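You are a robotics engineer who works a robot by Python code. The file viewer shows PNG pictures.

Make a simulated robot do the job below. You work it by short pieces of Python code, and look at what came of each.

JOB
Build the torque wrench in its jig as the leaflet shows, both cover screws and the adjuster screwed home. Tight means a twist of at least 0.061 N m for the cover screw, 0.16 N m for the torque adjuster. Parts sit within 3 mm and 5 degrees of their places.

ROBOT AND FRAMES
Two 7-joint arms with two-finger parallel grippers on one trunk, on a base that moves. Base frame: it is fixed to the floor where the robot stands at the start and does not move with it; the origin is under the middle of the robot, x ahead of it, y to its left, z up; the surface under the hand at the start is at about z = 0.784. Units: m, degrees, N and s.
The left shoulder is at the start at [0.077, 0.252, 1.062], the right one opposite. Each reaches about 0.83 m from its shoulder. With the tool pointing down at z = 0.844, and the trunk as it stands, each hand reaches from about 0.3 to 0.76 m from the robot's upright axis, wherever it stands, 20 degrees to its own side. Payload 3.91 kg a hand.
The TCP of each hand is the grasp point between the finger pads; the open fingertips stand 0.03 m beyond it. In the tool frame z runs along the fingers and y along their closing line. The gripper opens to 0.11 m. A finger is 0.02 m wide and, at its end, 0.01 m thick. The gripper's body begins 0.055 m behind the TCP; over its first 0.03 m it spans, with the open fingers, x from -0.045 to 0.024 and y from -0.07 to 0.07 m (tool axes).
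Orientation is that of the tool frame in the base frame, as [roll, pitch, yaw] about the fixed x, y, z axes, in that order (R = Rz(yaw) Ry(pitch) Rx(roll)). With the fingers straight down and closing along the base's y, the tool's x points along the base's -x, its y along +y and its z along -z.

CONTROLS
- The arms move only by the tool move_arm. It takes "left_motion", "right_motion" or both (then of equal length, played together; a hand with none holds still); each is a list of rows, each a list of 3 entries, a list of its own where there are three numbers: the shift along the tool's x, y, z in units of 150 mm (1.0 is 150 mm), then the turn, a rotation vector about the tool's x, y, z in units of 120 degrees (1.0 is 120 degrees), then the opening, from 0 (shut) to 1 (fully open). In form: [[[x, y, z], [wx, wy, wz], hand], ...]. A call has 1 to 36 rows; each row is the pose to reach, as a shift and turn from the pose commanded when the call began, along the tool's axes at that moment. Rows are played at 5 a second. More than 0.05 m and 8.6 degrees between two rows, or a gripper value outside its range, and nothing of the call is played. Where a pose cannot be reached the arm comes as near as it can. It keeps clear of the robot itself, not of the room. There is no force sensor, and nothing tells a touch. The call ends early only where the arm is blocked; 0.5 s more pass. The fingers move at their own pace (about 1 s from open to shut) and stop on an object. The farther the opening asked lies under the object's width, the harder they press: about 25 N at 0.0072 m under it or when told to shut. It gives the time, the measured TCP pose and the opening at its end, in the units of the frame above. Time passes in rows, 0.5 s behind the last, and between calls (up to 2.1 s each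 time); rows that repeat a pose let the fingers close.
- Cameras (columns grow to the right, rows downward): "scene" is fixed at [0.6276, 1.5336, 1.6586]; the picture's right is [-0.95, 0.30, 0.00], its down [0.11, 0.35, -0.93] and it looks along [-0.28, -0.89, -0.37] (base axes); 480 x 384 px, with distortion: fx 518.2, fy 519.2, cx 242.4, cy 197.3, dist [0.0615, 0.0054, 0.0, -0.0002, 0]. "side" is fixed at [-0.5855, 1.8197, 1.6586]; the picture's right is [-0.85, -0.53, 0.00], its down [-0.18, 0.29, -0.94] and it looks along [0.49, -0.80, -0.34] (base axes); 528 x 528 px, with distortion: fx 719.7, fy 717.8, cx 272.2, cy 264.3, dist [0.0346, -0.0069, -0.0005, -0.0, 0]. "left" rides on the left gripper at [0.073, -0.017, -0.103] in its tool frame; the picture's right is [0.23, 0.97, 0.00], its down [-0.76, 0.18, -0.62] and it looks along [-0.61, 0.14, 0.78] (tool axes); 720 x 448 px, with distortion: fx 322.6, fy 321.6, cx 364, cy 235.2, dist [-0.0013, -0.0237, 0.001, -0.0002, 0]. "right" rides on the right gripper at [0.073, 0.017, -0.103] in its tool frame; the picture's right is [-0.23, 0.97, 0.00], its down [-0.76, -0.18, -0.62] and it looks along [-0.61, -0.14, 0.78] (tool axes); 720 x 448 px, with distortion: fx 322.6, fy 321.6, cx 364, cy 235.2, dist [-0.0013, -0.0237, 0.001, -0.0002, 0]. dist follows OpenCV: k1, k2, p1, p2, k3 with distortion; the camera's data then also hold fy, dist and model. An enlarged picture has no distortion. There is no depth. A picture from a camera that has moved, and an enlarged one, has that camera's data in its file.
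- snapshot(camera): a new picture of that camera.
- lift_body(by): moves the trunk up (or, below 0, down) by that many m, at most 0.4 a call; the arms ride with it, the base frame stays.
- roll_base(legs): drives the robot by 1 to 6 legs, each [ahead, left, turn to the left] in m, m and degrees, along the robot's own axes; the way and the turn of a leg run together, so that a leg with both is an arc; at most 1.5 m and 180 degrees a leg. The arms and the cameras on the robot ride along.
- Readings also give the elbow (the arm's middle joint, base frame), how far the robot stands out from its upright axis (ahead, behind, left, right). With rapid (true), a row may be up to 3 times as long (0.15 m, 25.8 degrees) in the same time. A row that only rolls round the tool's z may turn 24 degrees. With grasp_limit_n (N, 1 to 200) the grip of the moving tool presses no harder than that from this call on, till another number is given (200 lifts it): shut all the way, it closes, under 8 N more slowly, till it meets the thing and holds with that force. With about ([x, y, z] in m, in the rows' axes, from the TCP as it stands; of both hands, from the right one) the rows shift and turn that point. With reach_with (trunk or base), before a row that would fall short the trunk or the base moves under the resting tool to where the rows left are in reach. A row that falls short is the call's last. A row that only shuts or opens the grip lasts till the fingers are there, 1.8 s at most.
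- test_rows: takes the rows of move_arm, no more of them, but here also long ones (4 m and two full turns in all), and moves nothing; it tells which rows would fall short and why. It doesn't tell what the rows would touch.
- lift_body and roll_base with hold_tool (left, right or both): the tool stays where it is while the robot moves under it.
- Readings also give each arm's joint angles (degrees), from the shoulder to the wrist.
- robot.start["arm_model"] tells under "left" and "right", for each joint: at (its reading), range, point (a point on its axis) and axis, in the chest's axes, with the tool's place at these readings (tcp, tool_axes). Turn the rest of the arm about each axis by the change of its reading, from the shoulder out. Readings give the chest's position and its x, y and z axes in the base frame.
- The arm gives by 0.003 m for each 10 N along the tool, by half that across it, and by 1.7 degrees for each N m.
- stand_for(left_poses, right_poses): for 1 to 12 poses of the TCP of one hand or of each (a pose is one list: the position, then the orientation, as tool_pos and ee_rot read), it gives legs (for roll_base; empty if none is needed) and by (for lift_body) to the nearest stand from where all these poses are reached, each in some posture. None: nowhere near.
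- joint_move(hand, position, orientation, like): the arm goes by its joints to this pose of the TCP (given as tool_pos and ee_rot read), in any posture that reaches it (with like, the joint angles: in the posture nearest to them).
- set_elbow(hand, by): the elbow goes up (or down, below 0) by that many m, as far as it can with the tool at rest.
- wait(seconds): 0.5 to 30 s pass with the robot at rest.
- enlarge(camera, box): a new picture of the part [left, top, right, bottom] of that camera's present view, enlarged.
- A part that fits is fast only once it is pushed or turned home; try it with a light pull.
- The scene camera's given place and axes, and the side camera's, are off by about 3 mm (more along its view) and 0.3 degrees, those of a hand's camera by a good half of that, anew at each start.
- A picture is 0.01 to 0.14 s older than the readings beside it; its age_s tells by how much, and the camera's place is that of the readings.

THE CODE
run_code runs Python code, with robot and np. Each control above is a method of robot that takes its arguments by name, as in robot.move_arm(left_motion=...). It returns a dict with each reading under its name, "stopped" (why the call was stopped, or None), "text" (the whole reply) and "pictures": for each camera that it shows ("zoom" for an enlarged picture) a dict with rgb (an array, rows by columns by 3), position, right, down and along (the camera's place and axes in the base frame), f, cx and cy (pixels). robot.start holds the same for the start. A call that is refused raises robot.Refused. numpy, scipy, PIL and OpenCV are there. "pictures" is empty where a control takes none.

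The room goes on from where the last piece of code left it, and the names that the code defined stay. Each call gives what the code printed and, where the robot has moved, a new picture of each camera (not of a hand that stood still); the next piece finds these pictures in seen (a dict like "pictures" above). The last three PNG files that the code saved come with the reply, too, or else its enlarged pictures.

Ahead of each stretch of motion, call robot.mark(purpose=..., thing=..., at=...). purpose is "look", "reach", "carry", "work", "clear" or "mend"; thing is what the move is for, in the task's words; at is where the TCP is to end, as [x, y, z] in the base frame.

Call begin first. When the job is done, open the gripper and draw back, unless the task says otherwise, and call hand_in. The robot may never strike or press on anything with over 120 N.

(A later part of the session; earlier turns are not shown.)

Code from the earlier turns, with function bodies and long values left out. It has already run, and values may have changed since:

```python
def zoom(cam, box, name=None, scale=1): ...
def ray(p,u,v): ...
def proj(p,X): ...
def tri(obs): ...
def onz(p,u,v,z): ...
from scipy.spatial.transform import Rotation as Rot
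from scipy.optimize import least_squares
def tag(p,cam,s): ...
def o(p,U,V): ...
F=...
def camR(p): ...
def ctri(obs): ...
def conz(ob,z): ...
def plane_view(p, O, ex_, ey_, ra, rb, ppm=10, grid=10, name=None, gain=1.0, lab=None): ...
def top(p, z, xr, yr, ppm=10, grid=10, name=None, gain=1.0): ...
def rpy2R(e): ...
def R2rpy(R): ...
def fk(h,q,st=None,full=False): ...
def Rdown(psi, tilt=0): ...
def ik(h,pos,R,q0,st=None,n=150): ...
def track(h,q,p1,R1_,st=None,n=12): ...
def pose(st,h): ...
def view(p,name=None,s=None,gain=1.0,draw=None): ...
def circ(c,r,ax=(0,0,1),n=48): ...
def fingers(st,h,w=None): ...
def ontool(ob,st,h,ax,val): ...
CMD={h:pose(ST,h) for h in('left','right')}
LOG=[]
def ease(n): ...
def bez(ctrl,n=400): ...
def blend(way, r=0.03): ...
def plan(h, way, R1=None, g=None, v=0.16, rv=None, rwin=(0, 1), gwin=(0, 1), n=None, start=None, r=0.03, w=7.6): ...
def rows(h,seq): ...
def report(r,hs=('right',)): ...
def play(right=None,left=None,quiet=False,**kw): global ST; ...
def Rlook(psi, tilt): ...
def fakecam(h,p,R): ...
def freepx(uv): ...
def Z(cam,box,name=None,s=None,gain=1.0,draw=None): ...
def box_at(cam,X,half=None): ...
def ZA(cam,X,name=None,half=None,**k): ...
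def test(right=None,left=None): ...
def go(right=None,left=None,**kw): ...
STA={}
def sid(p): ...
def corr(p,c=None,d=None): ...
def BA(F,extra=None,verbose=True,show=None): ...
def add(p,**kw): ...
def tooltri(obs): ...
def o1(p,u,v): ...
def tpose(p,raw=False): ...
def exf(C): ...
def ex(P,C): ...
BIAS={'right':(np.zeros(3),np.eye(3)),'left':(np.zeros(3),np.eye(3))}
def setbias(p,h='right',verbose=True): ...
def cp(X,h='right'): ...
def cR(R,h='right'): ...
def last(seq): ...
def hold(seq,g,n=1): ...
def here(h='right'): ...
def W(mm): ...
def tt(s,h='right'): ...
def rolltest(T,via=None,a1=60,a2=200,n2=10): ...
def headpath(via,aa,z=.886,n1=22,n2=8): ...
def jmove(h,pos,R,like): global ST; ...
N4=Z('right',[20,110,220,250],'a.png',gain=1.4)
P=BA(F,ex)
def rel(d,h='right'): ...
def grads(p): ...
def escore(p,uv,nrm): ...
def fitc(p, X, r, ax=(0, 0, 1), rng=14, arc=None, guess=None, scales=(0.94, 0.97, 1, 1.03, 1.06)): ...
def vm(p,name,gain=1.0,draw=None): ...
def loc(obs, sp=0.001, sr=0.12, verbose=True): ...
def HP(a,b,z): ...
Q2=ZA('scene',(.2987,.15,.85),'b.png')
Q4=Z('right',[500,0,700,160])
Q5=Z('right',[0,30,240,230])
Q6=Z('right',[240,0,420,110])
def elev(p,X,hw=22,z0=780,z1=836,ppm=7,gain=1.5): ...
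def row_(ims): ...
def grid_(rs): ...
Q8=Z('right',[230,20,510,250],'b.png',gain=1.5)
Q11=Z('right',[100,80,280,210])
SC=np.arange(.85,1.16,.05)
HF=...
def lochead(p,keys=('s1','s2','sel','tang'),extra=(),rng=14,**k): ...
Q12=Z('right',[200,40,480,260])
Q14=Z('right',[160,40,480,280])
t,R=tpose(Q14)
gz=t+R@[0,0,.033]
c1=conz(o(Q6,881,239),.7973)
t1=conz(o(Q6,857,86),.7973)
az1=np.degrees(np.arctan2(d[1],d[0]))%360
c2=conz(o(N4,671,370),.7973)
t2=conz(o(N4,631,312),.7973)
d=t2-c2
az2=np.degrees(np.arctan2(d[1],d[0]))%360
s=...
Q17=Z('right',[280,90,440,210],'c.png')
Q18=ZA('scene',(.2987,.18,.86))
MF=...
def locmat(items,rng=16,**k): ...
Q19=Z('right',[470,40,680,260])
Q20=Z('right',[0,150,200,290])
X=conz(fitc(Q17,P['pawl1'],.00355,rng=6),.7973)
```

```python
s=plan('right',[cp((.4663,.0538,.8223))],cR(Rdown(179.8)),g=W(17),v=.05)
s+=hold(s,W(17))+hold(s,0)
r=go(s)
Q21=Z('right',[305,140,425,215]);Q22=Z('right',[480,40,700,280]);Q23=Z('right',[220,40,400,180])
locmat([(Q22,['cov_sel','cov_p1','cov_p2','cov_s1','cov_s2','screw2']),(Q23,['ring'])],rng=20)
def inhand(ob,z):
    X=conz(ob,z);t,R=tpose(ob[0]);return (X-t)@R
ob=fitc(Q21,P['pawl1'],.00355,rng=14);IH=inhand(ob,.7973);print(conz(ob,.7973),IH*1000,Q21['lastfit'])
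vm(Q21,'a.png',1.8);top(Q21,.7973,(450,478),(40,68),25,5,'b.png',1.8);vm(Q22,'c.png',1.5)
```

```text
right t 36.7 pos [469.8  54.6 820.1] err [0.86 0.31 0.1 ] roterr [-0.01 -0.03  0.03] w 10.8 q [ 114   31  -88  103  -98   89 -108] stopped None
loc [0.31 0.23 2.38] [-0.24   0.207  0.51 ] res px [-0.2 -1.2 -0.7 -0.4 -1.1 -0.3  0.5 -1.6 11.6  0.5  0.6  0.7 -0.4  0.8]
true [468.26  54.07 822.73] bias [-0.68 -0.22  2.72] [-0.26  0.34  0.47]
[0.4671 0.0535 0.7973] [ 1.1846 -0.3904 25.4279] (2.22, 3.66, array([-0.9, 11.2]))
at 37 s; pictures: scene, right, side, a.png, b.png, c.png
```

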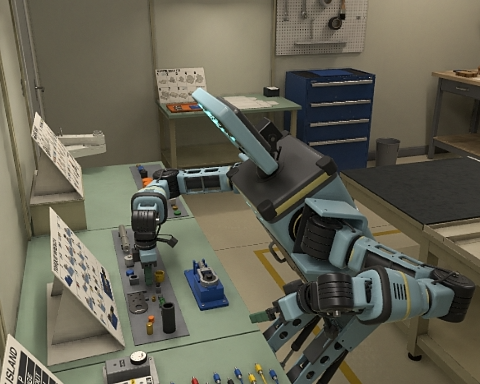

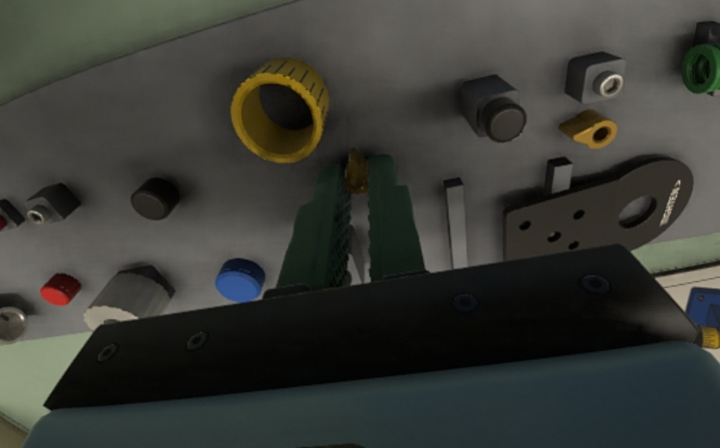

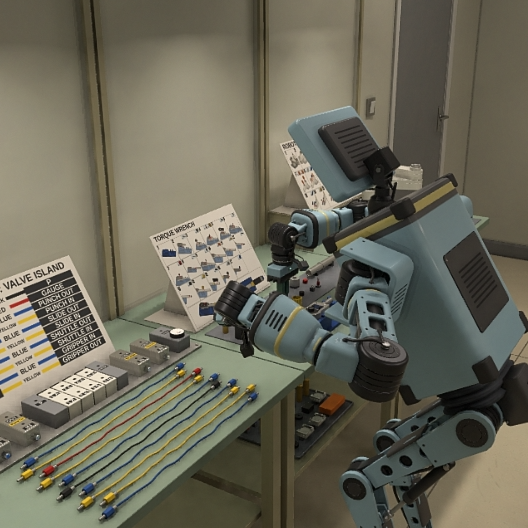

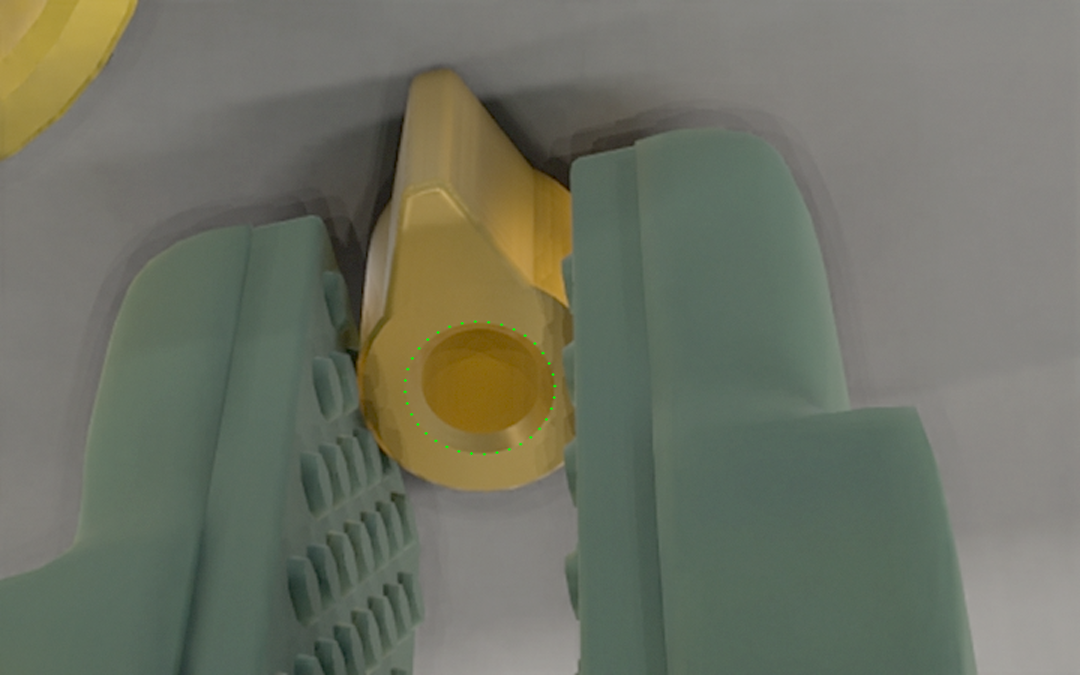

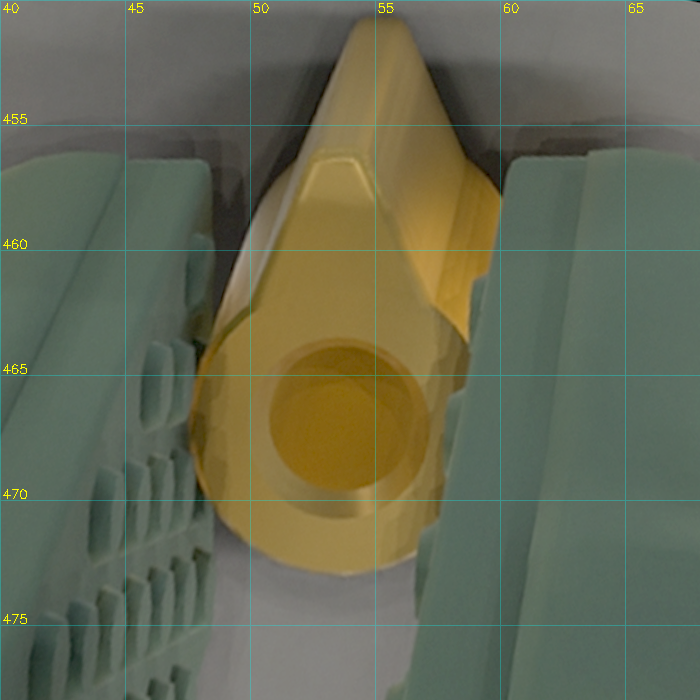

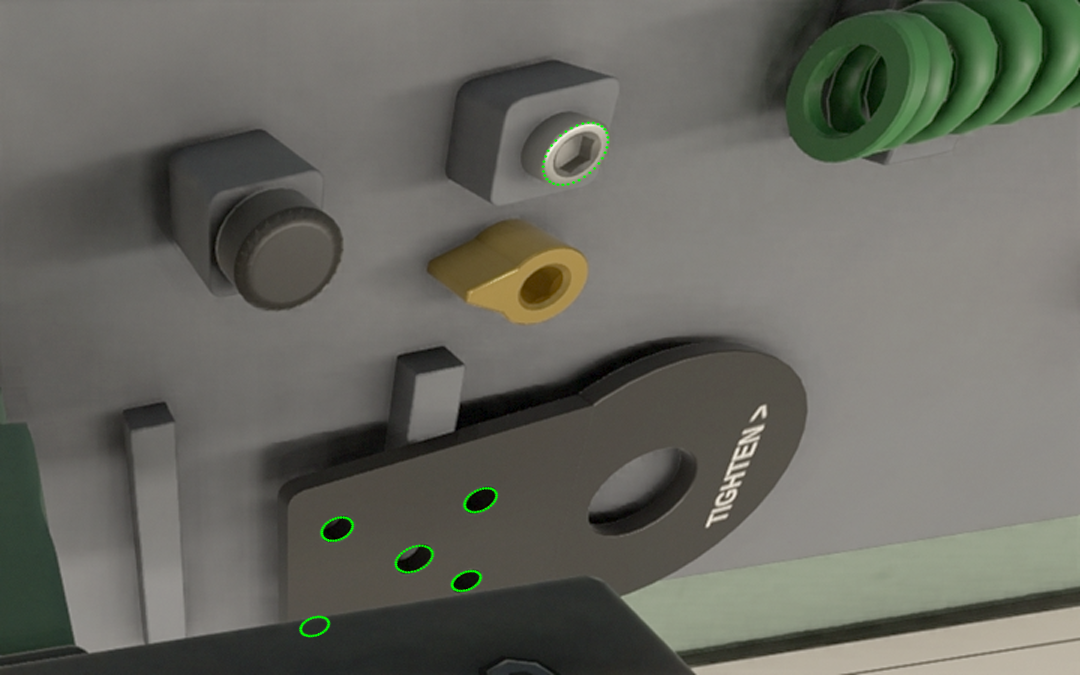

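```python
def loc(obs,sp=.001,sr=.1,verbose=True):
    p0=obs[0][1][0];k=sid(p0);obs=list(obs)
    for it in range(3):
        def res(d):
            return np.concatenate([(proj(corr(p,None,d),X)-[u,v])/1.0 for X,(p,u,v) in obs]+[d[:3]/sp,d[3:]/np.radians(sr)])
        s=least_squares(res,np.full(6,1e-6),x_scale=1e-3,loss='soft_l1',f_scale=1.5)
        e=np.linalg.norm(s.fun[:-6].reshape(-1,2),axis=1)
        if e.max()>4 and len(obs)>3: print('dropped',obs[e.argmax()][0]);obs.pop(e.argmax())
        else: break
    STA[k]=s.x
    if verbose:print('loc',np.round(s.x[:3]*1000,2),np.round(np.degrees(s.x[3:]),3),'res px',np.round(s.fun[:-6],1))
STA.pop(sid(Q21));Q24=Z('right',[0,170,180,310])
print(sid(Q24),sid(Q21))
locmat([(Q22,['cov_sel','cov_p1','cov_p2','cov_s1','screw2','pawl2']),(Q23,['ring']),(Q24,['screw1'])],rng=20)
ob=fitc(Q21,P['pawl1'],.00355,rng=3,guess=(480,388));IH=inhand(ob,.7973);print(conz(ob,.7973),IH*1000,Q21['lastfit'])
for c,st in LOG[-8:]:
    print(np.round((np.array(st['right_tool_pos'])-c['right'][0])*1000,1),np.round((fk('right',st['right_joint angles'],st)[0]-c['right'][0])*1000,1),st['chest position'],st['chest axes'][0])
```

```text
('right', np.float64(0.3946), np.float64(0.0714), np.float64(0.923)) ('right', np.float64(0.3946), np.float64(0.0714), np.float64(0.923))
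dropped [0.4478 0.0115 0.8103]
loc [0.05 0.9  0.8 ] [-0.004 -0.01   0.01 ] res px [ 0.4 -0.2  0.   0.2 -0.1  0.3  0.5  0.1  0.   0.3 -0.4 -0.5 -0.1  0. ]
true [467.99  54.76 821.13] bias [-0.95  0.47  1.13] [-0.02  0.12 -0.03]
[0.466  0.0546 0.7973] [ 2.044  -0.0977 23.8256] (2.25, 3.55, array([10.4, -4.1]))
[-0.2  0.5  0.4] [-0.2  1.1  0.5] [0.0297, 0.1705, 1.0718] [0.8452, 0.0013, -0.5344]
[-0.   0.7 -0.5] [-1.1  0.4 -0.1] [0.0296, 0.1704, 1.0719] [0.8452, 0.0013, -0.5344]
[0.5 0.1 0.5] [-0.   0.1 -0.2] [0.03, 0.1708, 1.0709] [0.8447, 0.0013, -0.5353]
[ 0.2 -0.  -0.3] [-0.9 -0.2  0.1] [0.0299, 0.1709, 1.0709] [0.8447, 0.0013, -0.5352]
[-0.5 -0.3  2.2] [-1.2 -0.9  2.2] [0.0297, 0.1702, 1.0707] [0.8444, 0.0013, -0.5357]
[-0.5 -1.5  0.5] [-1.1 -1.   0. ] [0.0299, 0.1702, 1.0706] [0.8443, 0.0013, -0.5359]
[-2.2 -1.1 -0.1] [-2.1 -1.6  1.5] [0.0299, 0.1702, 1.0709] [0.8444, 0.0013, -0.5357]
[0.9 0.3 0.1] [-0.5 -0.2  0.8] [0.0298, 0.1702, 1.0709] [0.8444, 0.0013, -0.5357]
at 37 s; pictures: 255_zoom.png
```

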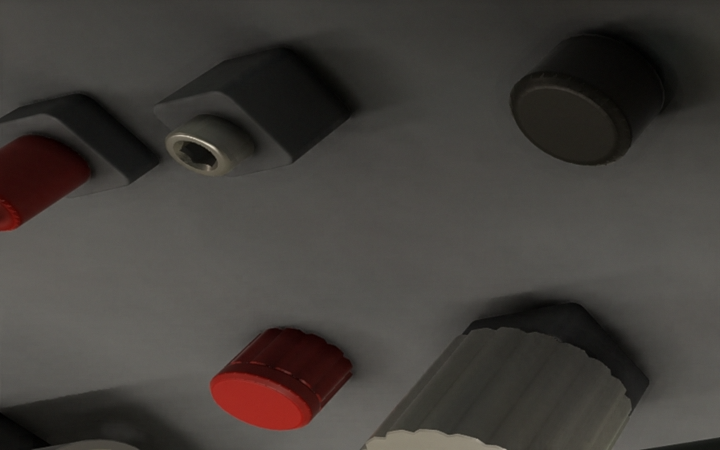

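```python
IH=np.array([.00204,-.0001,.0238])
def tcp_for(X,R,ih): return np.array(X)-R@ih
Rp=Rdown(90)
pinA=HP(31.8,-10,23.9);pinB=HP(31.8,10,23.9)
T=tcp_for(pinA+[0,0,.0132+.005],Rp,IH);print(T)
robot.mark(purpose='carry',thing='pawl',at=list(tcp_for(pinA+[0,0,.006],Rp,IH)))
s=plan('right',[rel((0,0,70)),cp(T+[.02,-.012,.025]),cp(T+[0,0,.02]),cp(T+[0,0,.004])],Rp,rwin=(.1,.9),v=.15,r=.04)
s+=plan('right',[cp(T)],start=s[-1],n=2)
r=go(s)
A1=Z('right',[270,60,470,260],'a.png',gain=1.5);A2=ZA('scene',(.2987,.16,.86),'b.png',gain=1.5);A3=Z('left',[220,60,340,150],'c.png',gain=1.3)
```

```text
[0.2888 0.1492 0.8963]
right t 41.0 pos [289.4 149.1 894.7] err [-0.35  0.41 -0.47] roterr [-0.2 -0.   0.3] w 10.8 q [122  16 -86 128 -88  94  22] stopped None
at 41 s; pictures: scene, right, side, a.png, b.png, c.png
```

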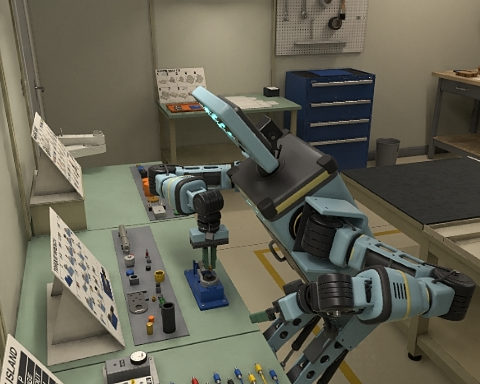

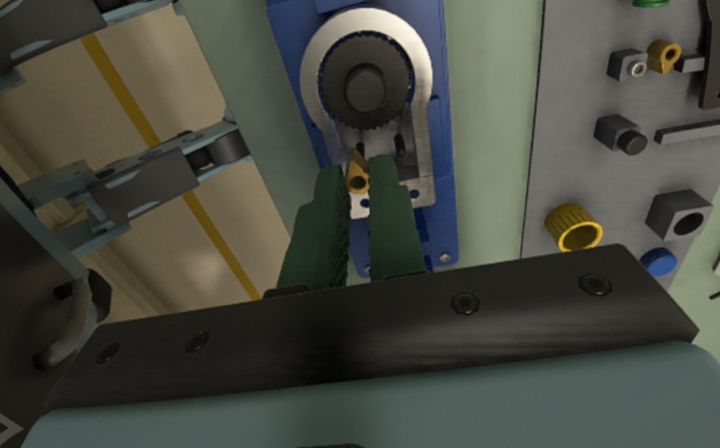

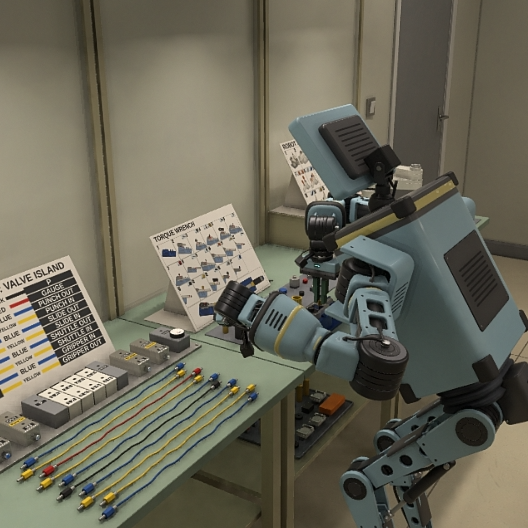

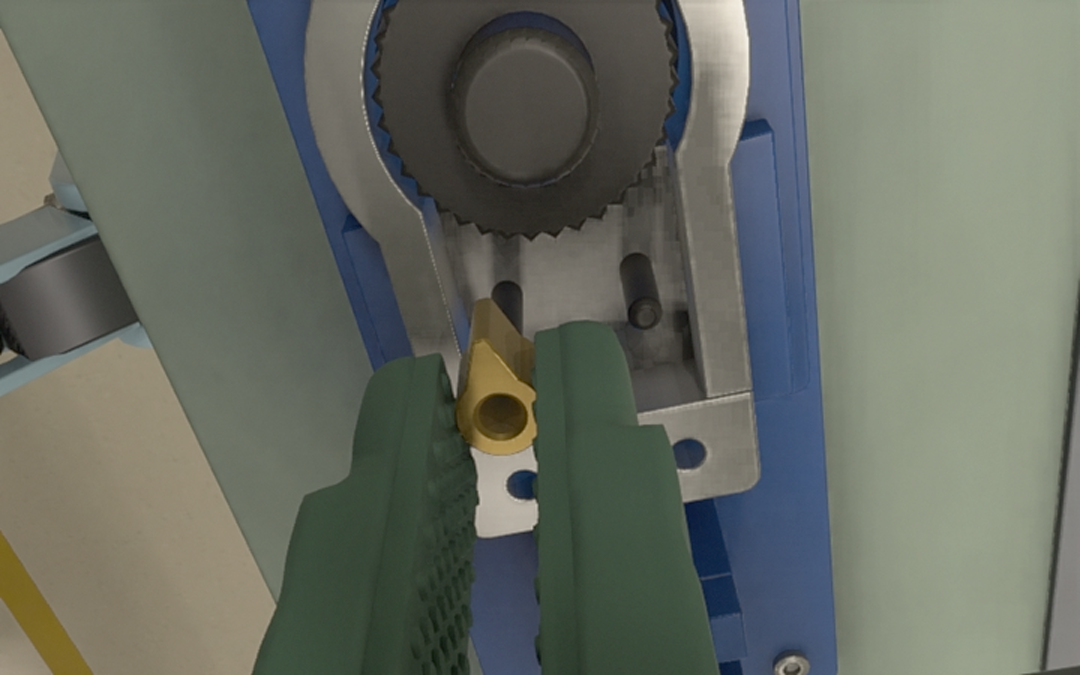

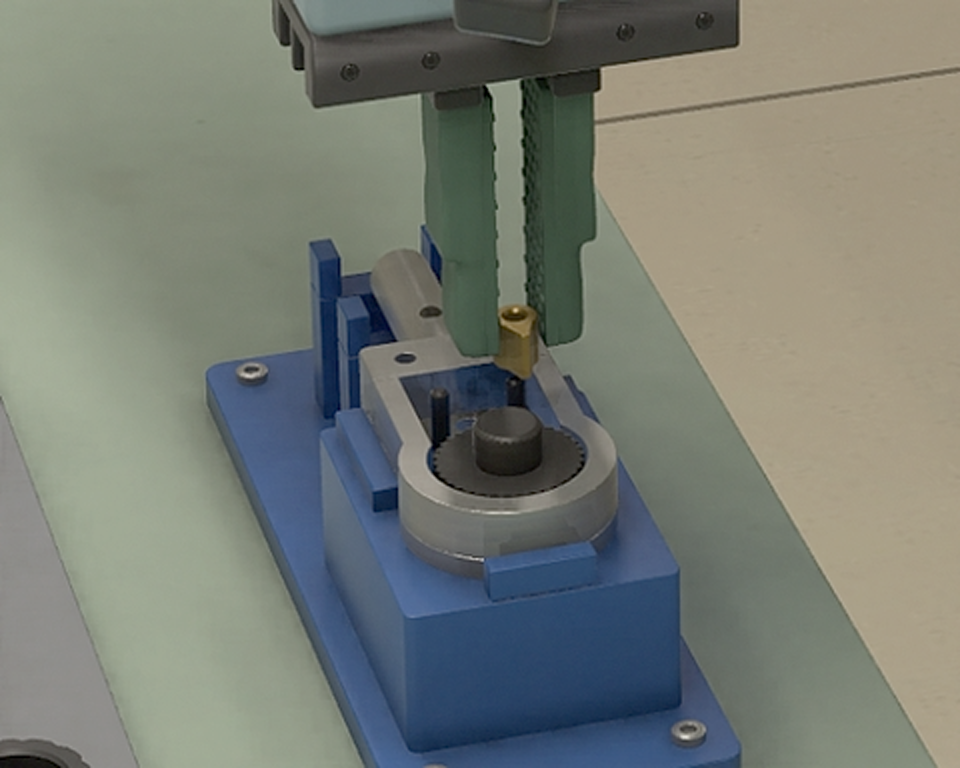

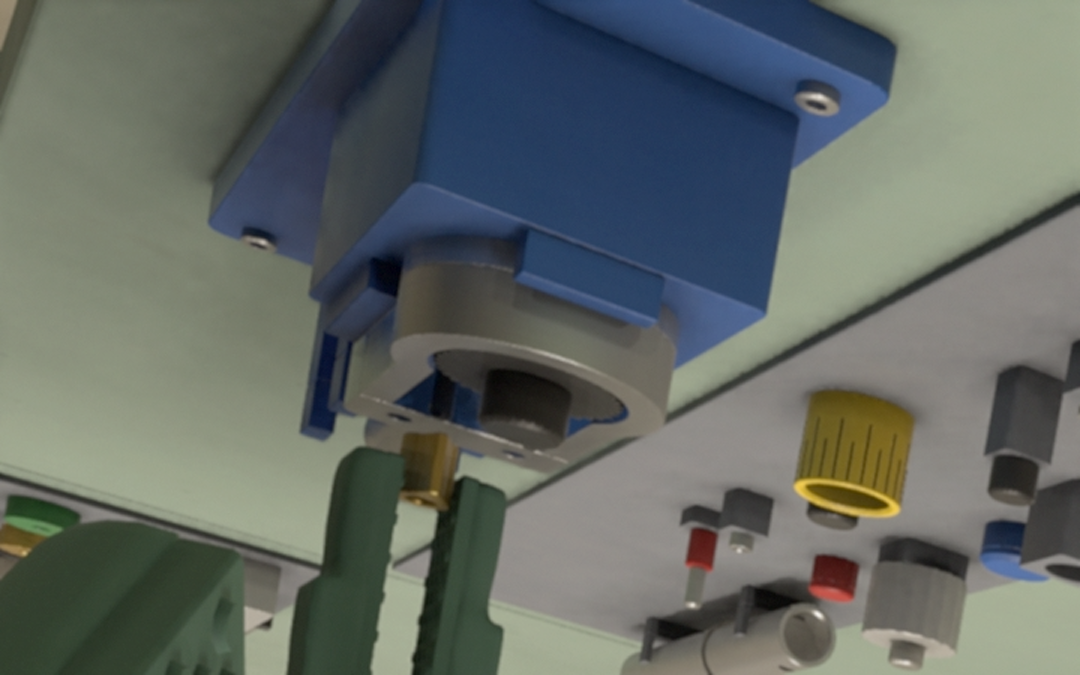

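```python
A4=Z('right',[270,0,470,140]);A5=Z('right',[530,20,720,270]);A6=Z('right',[330,125,450,200]);A7=Z('right',[385,215,505,290])
# did the head stay?
for X,rr in (HF['s1'],HF['tang']): print([np.round(conz(fitc(p,X,rr,rng=5),X[2])*1000,2) for p in (Q2,Q18,A2)])
HF['ring']=(HP(0,0,20),.0275)
obs=[(HF['ring'][0],fitc(A4,HF['ring'][0],.0275,scales=(.99,1,1.01),arc=((0,1,0),-.5))),(HF['s1'][0],fitc(A1,*HF['s1'],arc=((1,0,0),-.3))),(HF['s2'][0],fitc(A1,*HF['s2'],arc=((-1,0,0),-.3))),
 (P['screw2'],fitc(A5,P['screw2'],.0036)),(P['pawl2'],fitc(A5,P['pawl2'],.00355)),(P['j_b3'],fitc(A7,P['j_b3'],.0022,scales=SC))]
print(A4['lastfit'])
loc(obs);setbias(A1)
vm(A4,'a.png',1.4);view(A6,'b.png',gain=1.8);view(Q12,'c.png',gain=1.8,s=2);
```

```text
[array([311.67, 126.33, 850.4 ]), array([311.57, 126.5 , 850.4 ]), array([311.64, 126.48, 850.4 ])]
[array([298.67, 100.97, 848.6 ]), array([298.58, 101.15, 848.6 ]), array([298.58, 101.15, 848.6 ])]
(7.27, 27.78, array([ 2. , -4.5]))
loc [-0.27 -0.53  0.51] [0.15  0.052 0.058] res px [-0.2 -0.4  0.   2.5  0.5  2.3  1.6 -0.3 -1.5 -0.2 -0.2 -0.9]
true [288.25 148.64 896.25] bias [-1.51 -0.05  1.08] [0.12 0.06 0.31]
at 41 s; pictures: a.png, b.png, c.png
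```

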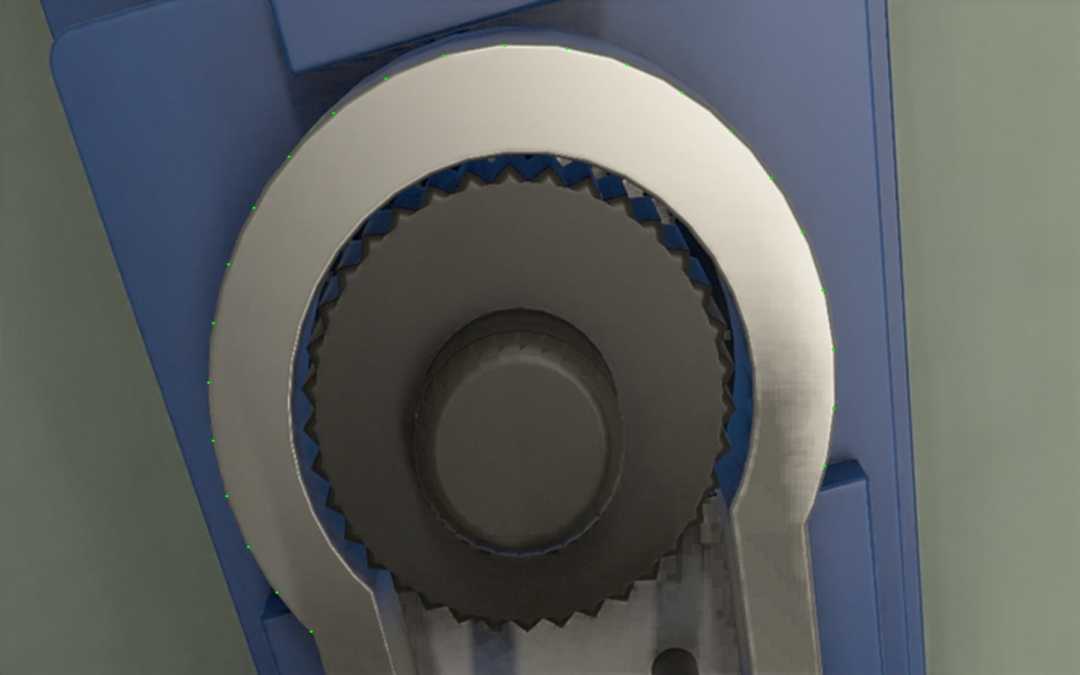

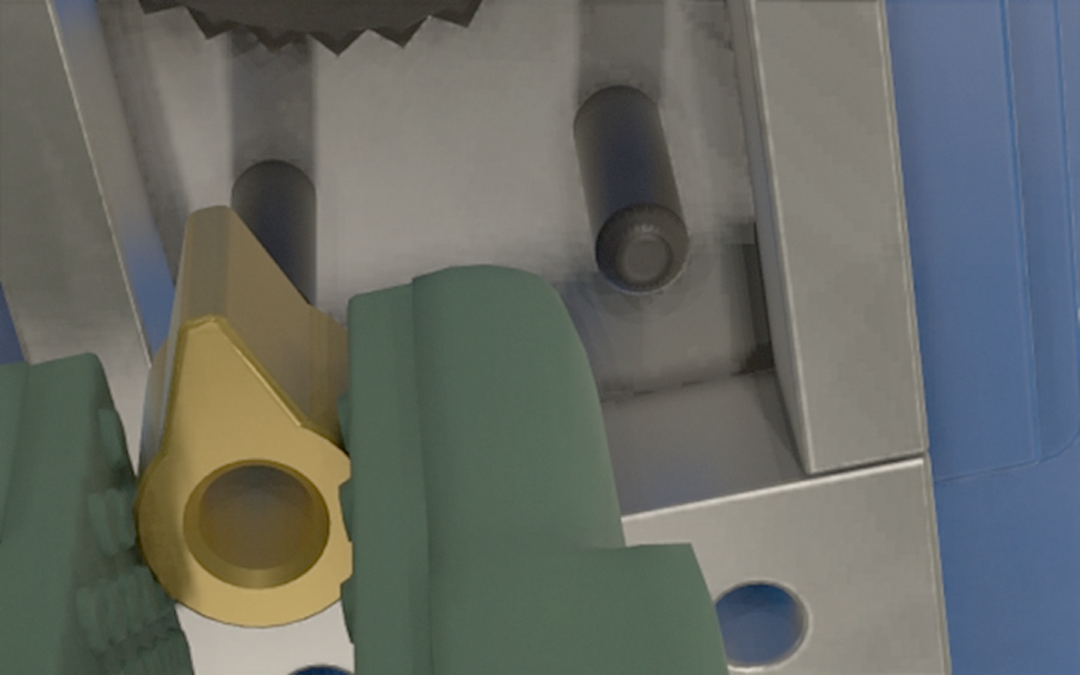

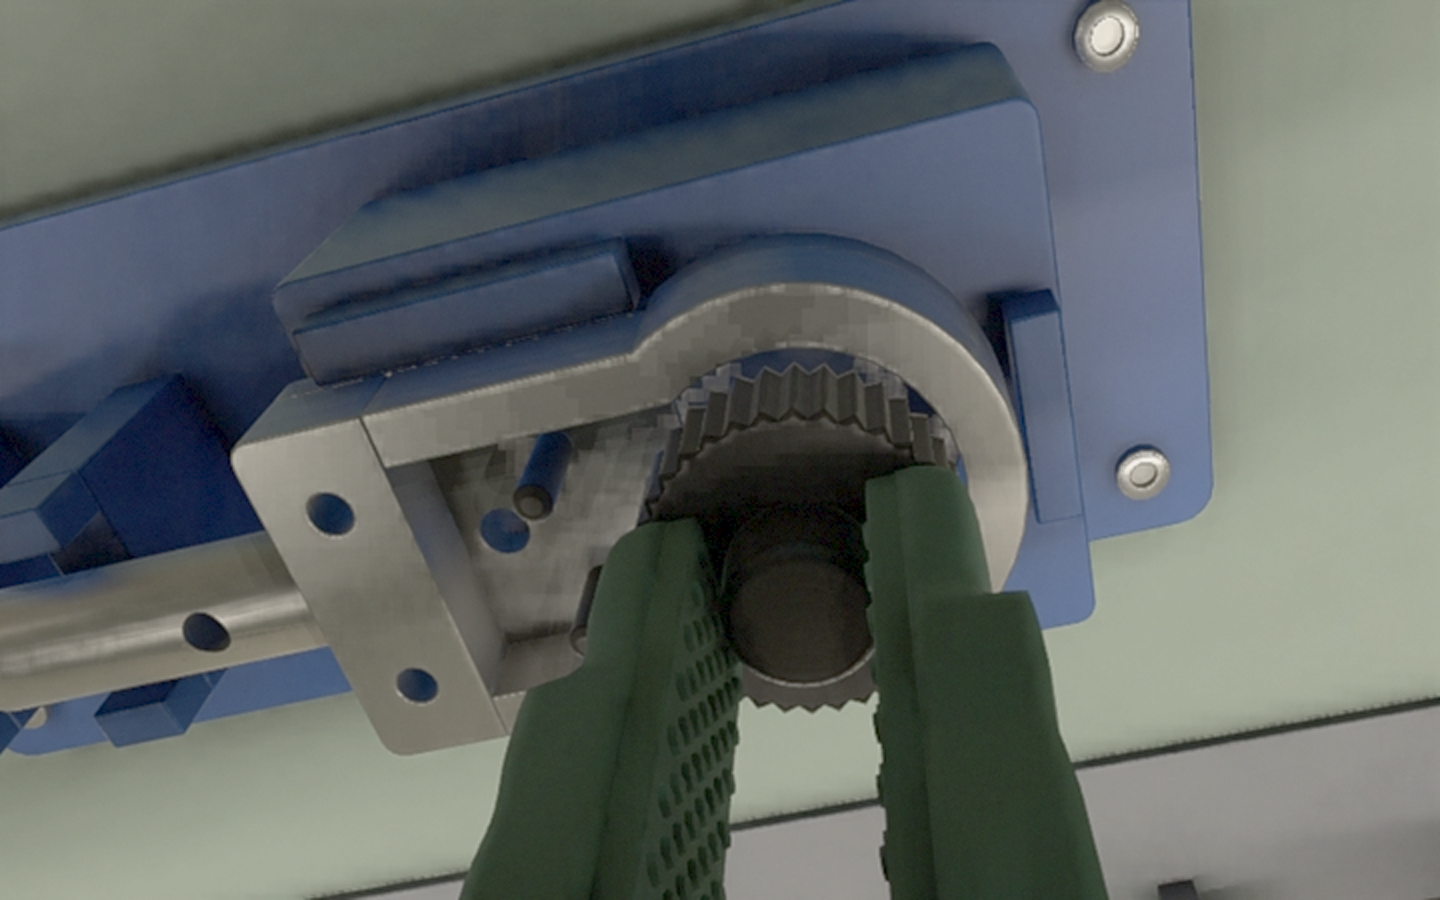

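```python
for k in [k for k in F if k.startswith('g_')]: F.pop(k)
def addo(k,ob): F.setdefault(k,[]).append(ob)
for n in('s1','s2','tang','sel'):
    for p in (Q8,Q12,Q2): addo('H'+n,fitc(p,*HF[n],rng=6))
addo('Hs1',fitc(A6,*HF['s1'],arc=((1,0,0),-.5),guess=(761,623),rng=3));addo('Hs2',fitc(A1,*HF['s2'],arc=((-1,0,0),-.3),rng=5))
for p,arc in((A4,((0,1,0),-.5)),(Q12,((-.5,.8,0),-.2)),(Q8,((-.5,.8,0),0)),(Q2,((0,1,0),-.5))): addo('Hring',fitc(p,HF['ring'][0],.02765,scales=(1,),arc=arc,rng=6))
add(Q12,HpinA=(399.6,377.1),j_b1=(830,26),j_b2=(857,355));add(Q8,HpinA=(346,349),j_b1=(712,55),j_b2=(737,348));add(A6,HpinB=(647,258));add(Q2,HpinA=(515,367),HpinB=(440,379));add(Q8,HpinB=(377,441))
addo('j_b4',fitc(Q11,P['j_b4'],.0023,scales=SC));addo('j_b3',fitc(A7,P['j_b3'],.0022,scales=SC))
addo('screw2',fitc(A5,P['screw2'],.0036));addo('pawl2',fitc(A5,P['pawl2'],.00355))
for p,keys in((Q19,['cov_sel','cov_p1','cov_p2','cov_s1','cov_s2','screw2','pawl2']),(Q20,['screw1']),(Q4,['cov_sel','cov_p1','cov_p2','cov_s1','cov_s2']),(Q5,['screw1'])):
    for n in keys: addo(n,fitc(p,P[n],MF[n],rng=5))
add(Q5,sel=(257,275),knob=(534,511),adj=(711,576),puck=(843,174),tubehole=(276,651))
P=BA(F,ex,show=[k for k in F if k[0] in 'Hj']+['screw1','screw2','pawl2','sel','knob','cov_sel','cov_s1','cov_s2','cov_p1','cov_p2','cov_big'])
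setbias(A1)
ob=fitc(A6,tpose(A6)[0]+tpose(A6)[1]@IH,.00355,rng=8);t,R=tpose(A6)
print(ontool if 0 else '',A6['lastfit'])
def intool(ob,z):
    t,R=tpose(ob[0]);oo,d=ray(corr(ob[0]),ob[1],ob[2]);oo=(oo-t)@R;d=d@R
    return oo+d*(z-oo[2])/d[2]
ih=intool(ob,.0238);print(ih*1000,(t+R@ih)*1000,'bottom',(t+R@(ih+[0,0,.0132]))*1000)
tip=intool(o(A6,208,318),.0238);print('nose',np.degrees(np.arctan2(*(R@(tip-ih))[1::-1])))
ob2=fitc(A2,t+R@ih,.00355,rng=5);print(ctri([ob,ob2]))
```

```text
left [-0.51  0.47  2.98] [ 0.093 -0.213  0.021]
right [2.1  0.34 4.73] [-0.041 -0.062 -0.155]
scene [-1.56 -2.26 -3.75] [ 0.168  0.274 -0.021]
side [ 0.88 -2.7   0.88] [-0.106 -0.075  0.044]
left [0.171 0.697 0.991] [-0.07  0.04 -0.37] [ 0.003  0.013 -0.008]
left [0.171 0.698 0.991] [-0.13  0.08 -0.26] [ 0.016  0.003 -0.006]
left [0.2   0.528 0.99 ] [ 0.69  0.13 -0.31] [ 0.014 -0.125  0.057]
left [0.207 0.29  1.138] [ 0.11 -0.99  0.82] [-0.064 -0.006 -0.009]
left [0.253 0.15  1.208] [ 0.45  0.27 -0.11] [-0.053  0.042  0.024]
right [0.226 0.201 1.002] [0.08 0.07 0.47] [ 0.007 -0.011 -0.009]
right [0.227 0.199 1.03 ] [-0.55  0.24 -0.1 ] [-0.016  0.027 -0.009]
right [0.28  0.071 1.008] [ 0.5   0.59 -0.24] [ 0.038 -0.045 -0.017]
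right [0.305 0.222 0.999] [-0.13 -0.15 -0.06] [ 0.018 -0.013  0.028]
right [ 0.326 -0.149  1.218] [-0.15 -0.06 -0.28] [ 0.001  0.051 -0.003]
right [ 0.38  -0.177  1.124] [ 0.09 -0.35 -0.02] [-0.025 -0.004  0.015]
right [0.393 0.07  0.948] [-0.33 -0.28  0.53] [ 0.014 -0.023 -0.029]
right [ 0.429 -0.046  1.018] [ 0.61 -0.46 -0.75] [-0.038 -0.019 -0.017]
right [0.439 0.047 0.984] [-0.88  0.41  0.76] [-0.016  0.035  0.071]
right [ 0.456 -0.218  0.98 ] [-0.42  0.29 -0.11] [0.002 0.007 0.004]
j_hole [298.9 183.6 830.2] [0.17, 0.04, 0.19, 0.26, 0.28]
j_b1 [265.9 233.7 792.9] [0.06, 0.21, 0.21, 0.08, 0.18, 0.13, 0.04, 0.18]
j_b2 [332.  233.6 792.9] [0.14, 0.07, 0.17, 0.21, 0.05, 0.04, 0.04, 0.16, 0.21]
j_b3 [332.1  20.6 792.9] [0.13, 0.06, 0.1, 0.11]
j_b4 [266.1  20.6 792.9] [0.31, 0.05, 0.05, 0.24, 0.09]
Hs1 [312.1 126.1 849.8] [0.06, 0.05, 0.04, 0.02]
Hs2 [286.  126.2 849.9] [0.1, 0.02, 0.06, 0.17]
Htang [299.  100.9 848. ] [0.03, 0.05, 0.07]
Hsel [299.1 141.2 835.9] [0.04, 0.06, 0.09]
Hring [299.1 183.3 849.8] [0.05, 0.09, 0.1, 0.06]
HpinA [288.9 152.5 853.7] [0.09, 0.13, 0.04]
HpinB [309.1 151.7 853.1] [0.26, 0.21, 0.06]
screw1 [446.  -94.2 802.2] [0.05, 0.18, 0.25, 0.22, 0.08, 0.07]
screw2 [446.  149.6 802.2] [0.24, 0.12, 0.22, 0.02, 0.1, 0.05, 0.15, 0.21, 0.4, 0.1]
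pawl2 [467.1 153.2 796.8] [0.18, 0.16, 0.38, 0.2, 0.19, 0.29, 0.24, 0.29, 0.24, 0.12]
sel [ 446.1 -134.1  816.7] [0.11, 0.03, 0.06, 0.11, 0.07]
knob [ 499.5 -142.   796.4] [0.35, 0.18, 0.48, 0.08]
cov_sel [517.9 141.3 796.7] [0.03, 0.1, 0.05, 0.08, 0.11, 0.01, 0.05, 0.1, 0.07]
cov_s1 [505.5 125.9 798.7] [0.22, 0.24, 0.06, 0.2, 0.16, 0.14, 0.09, 0.07, 0.09]
cov_s2 [531.5 127.  798.6] [0.36, 0.26, 0.07, 0.12, 0.2, 0.11, 0.16, 0.07]
cov_p1 [507.5 151.8 795.4] [0.21, 0.2, 0.06, 0.23, 0.22, 0.05, 0.1, 0.09, 0.02]
cov_p2 [527.5 152.6 795.3] [0.21, 0.26, 0.15, 0.06, 0.16, 0.12, 0.14, 0.17, 0.07]
cov_big [516.2 182.9 791. ] [0.09, 0.07, 0.23, 0.21, 0.05, 0.17]
true [288.38 149.03 895.67] bias [-1.37  0.34  0.51] [-0.01 -0.01  0.28]
 (6.45, 3.55, array([-0.1,  0. ]))
[ 2.042  -0.1089 23.8   ] [288.2656 151.0707 871.8733] bottom [288.2667 151.0688 858.6733]
nose 88.23717810798858
(array([0.2882, 0.1508, 0.8714]), [0.03, 0.03])
at 41 s; pictures: none, as the robot has not moved
```

```python
HC=np.array([.29905,.1833,.82985])
HF={'s1':(P['Hs1'],.0028),'s2':(P['Hs2'],.0028),'sel':(P['Hsel'],.0033),'tang':(P['Htang'],.003),'ring':(P['Hring'],.02765)}
pinA=np.array([.28905,.1520,.8535]);pinB=np.array([.30905,.1520,.8535])
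def yaw(d,h='right'): return Rot.from_euler('z',d,degrees=True).as_matrix()@CMD[h][1]
s=plan('right',[rel((.8,.9,-2))],yaw(1.7),n=2)
s+=plan('right',[rel((.8,.9,-11.2))],start=s[-1],n=4)
r=go(s)
A8=Z('right',[270,0,470,160]);A9=Z('right',[320,125,460,225]);A10=ZA('scene',(.2987,.16,.86),'b.png',gain=1.5);A11=Z('right',[530,20,720,270])
obs=[(HF['ring'][0],fitc(A8,*HF['ring'],scales=(1,),arc=((0,1,0),-.5))),(HF['s1'][0],fitc(A9,*HF['s1'],arc=((1,0,0),-.3))),(P['screw2'],fitc(A11,P['screw2'],.0036)),(P['pawl2'],fitc(A11,P['pawl2'],.00355))]
loc(obs);setbias(A9);t,R=tpose(A9)
ob=fitc(A9,t+R@IH,.00355,rng=10);ih=intool(ob,.0238);print(ih*1000,(t+R@ih)*1000)
vm(A9,'a.png',1.6)
```

```text
right t 42.6 pos [290.  150.5 884.8] err [-0.55  0.91  0.83] roterr [-0.2  -0.01 -0.1 ] w 10.8 q [121  16 -87 128 -89  93  20] stopped None
loc [-0.24  0.55  0.07] [-0.005 -0.009 -0.046] res px [ 0.4 -0.2 -0.4  0.1  1.4  0.3 -0.9 -0.1]
true [289.14 150.56 885.22] bias [-1.41  0.97  1.25] [ 0.04  0.02 -0.07]
[ 2.0828 -0.102  23.8   ] [288.9705 152.6515 861.422 ]
at 43 s; pictures: scene, right, side, b.png, a.png
```

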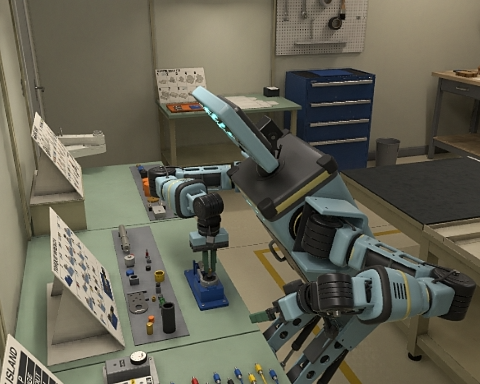

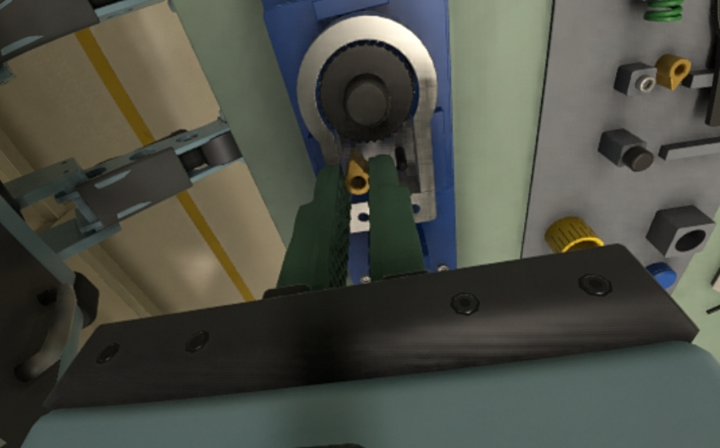

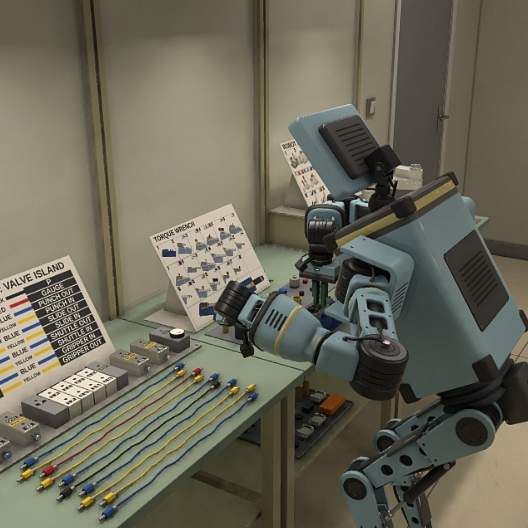

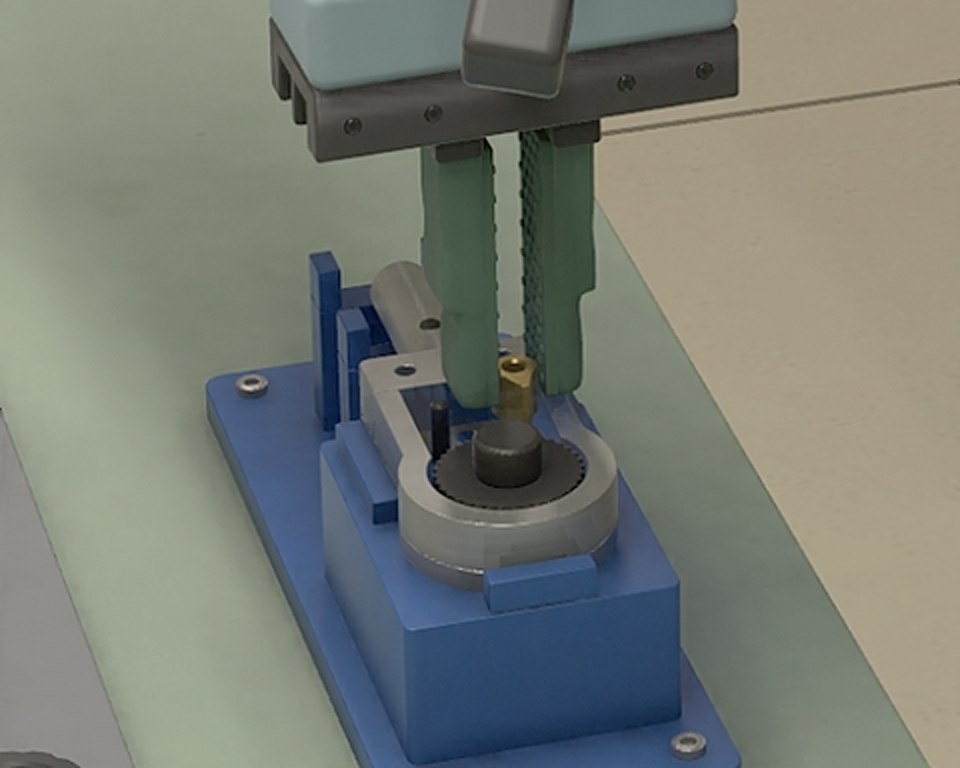

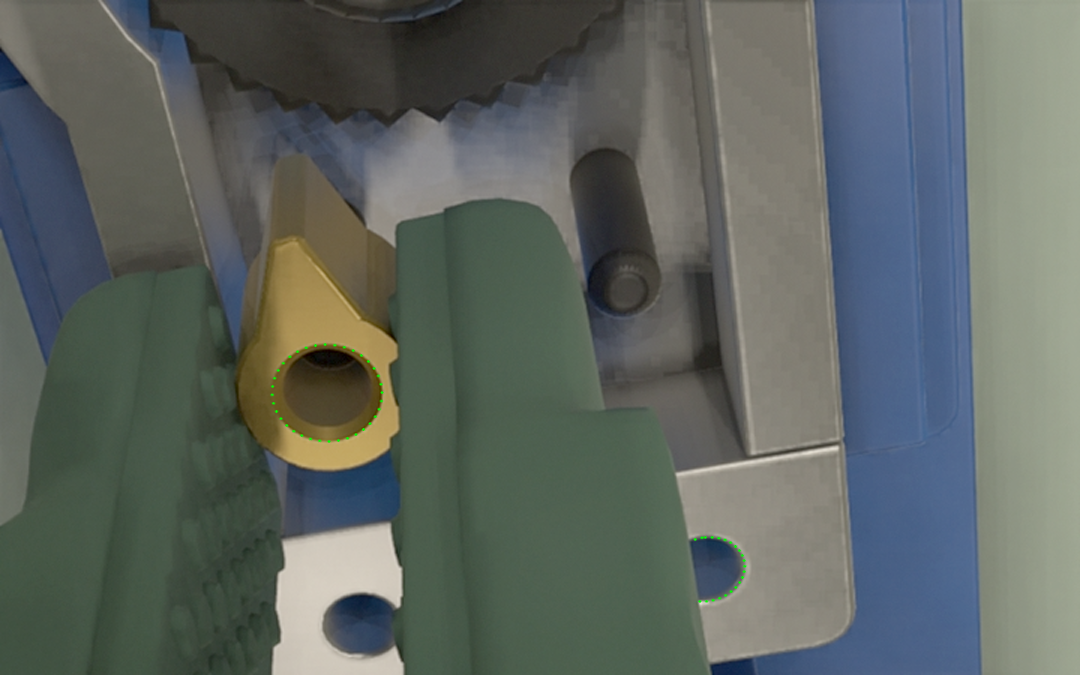

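```python
robot.mark(purpose='clear',thing='pawl',at=[.289,.15,.90])
s=plan('right',[rel((0,-.3,-1))],n=1);s+=hold(s,W(17),2)
s+=plan('right',[rel((0,-.3,10))],start=s[-1],n=2,g=W(20))
r=go(s)
A12=Z('right',[310,100,450,200],'a.png',gain=1.6);A13=ZA('scene',(.2987,.16,.86),'b.png',gain=1.5);A14=Z('right',[270,0,470,160])
obs=[(HF['ring'][0],fitc(A14,*HF['ring'],scales=(1,),arc=((0,1,0),-.5)))]
loc(obs);setbias(A12)
top(A12,.8488,(278,320),(135,172),20,5,'c.png',1.6);
```

```text
right t 44.1 pos [289.9 150.8 893.4] err [-0.65  1.51 -0.57] roterr [-0.1 -0.1 -0.1] w 19.9 q [123  16 -86 128 -87  93  20] stopped None
loc [-1.16  0.29 -0.03] [0.002 0.007 0.006] res px [-0.1 -0. ]
true [289.26 149.86 894.96] bias [-1.29  0.57  1.  ] [-0.09 -0.08  0.  ]
at 44 s; pictures: scene, right, side, a.png, b.png, c.png
```

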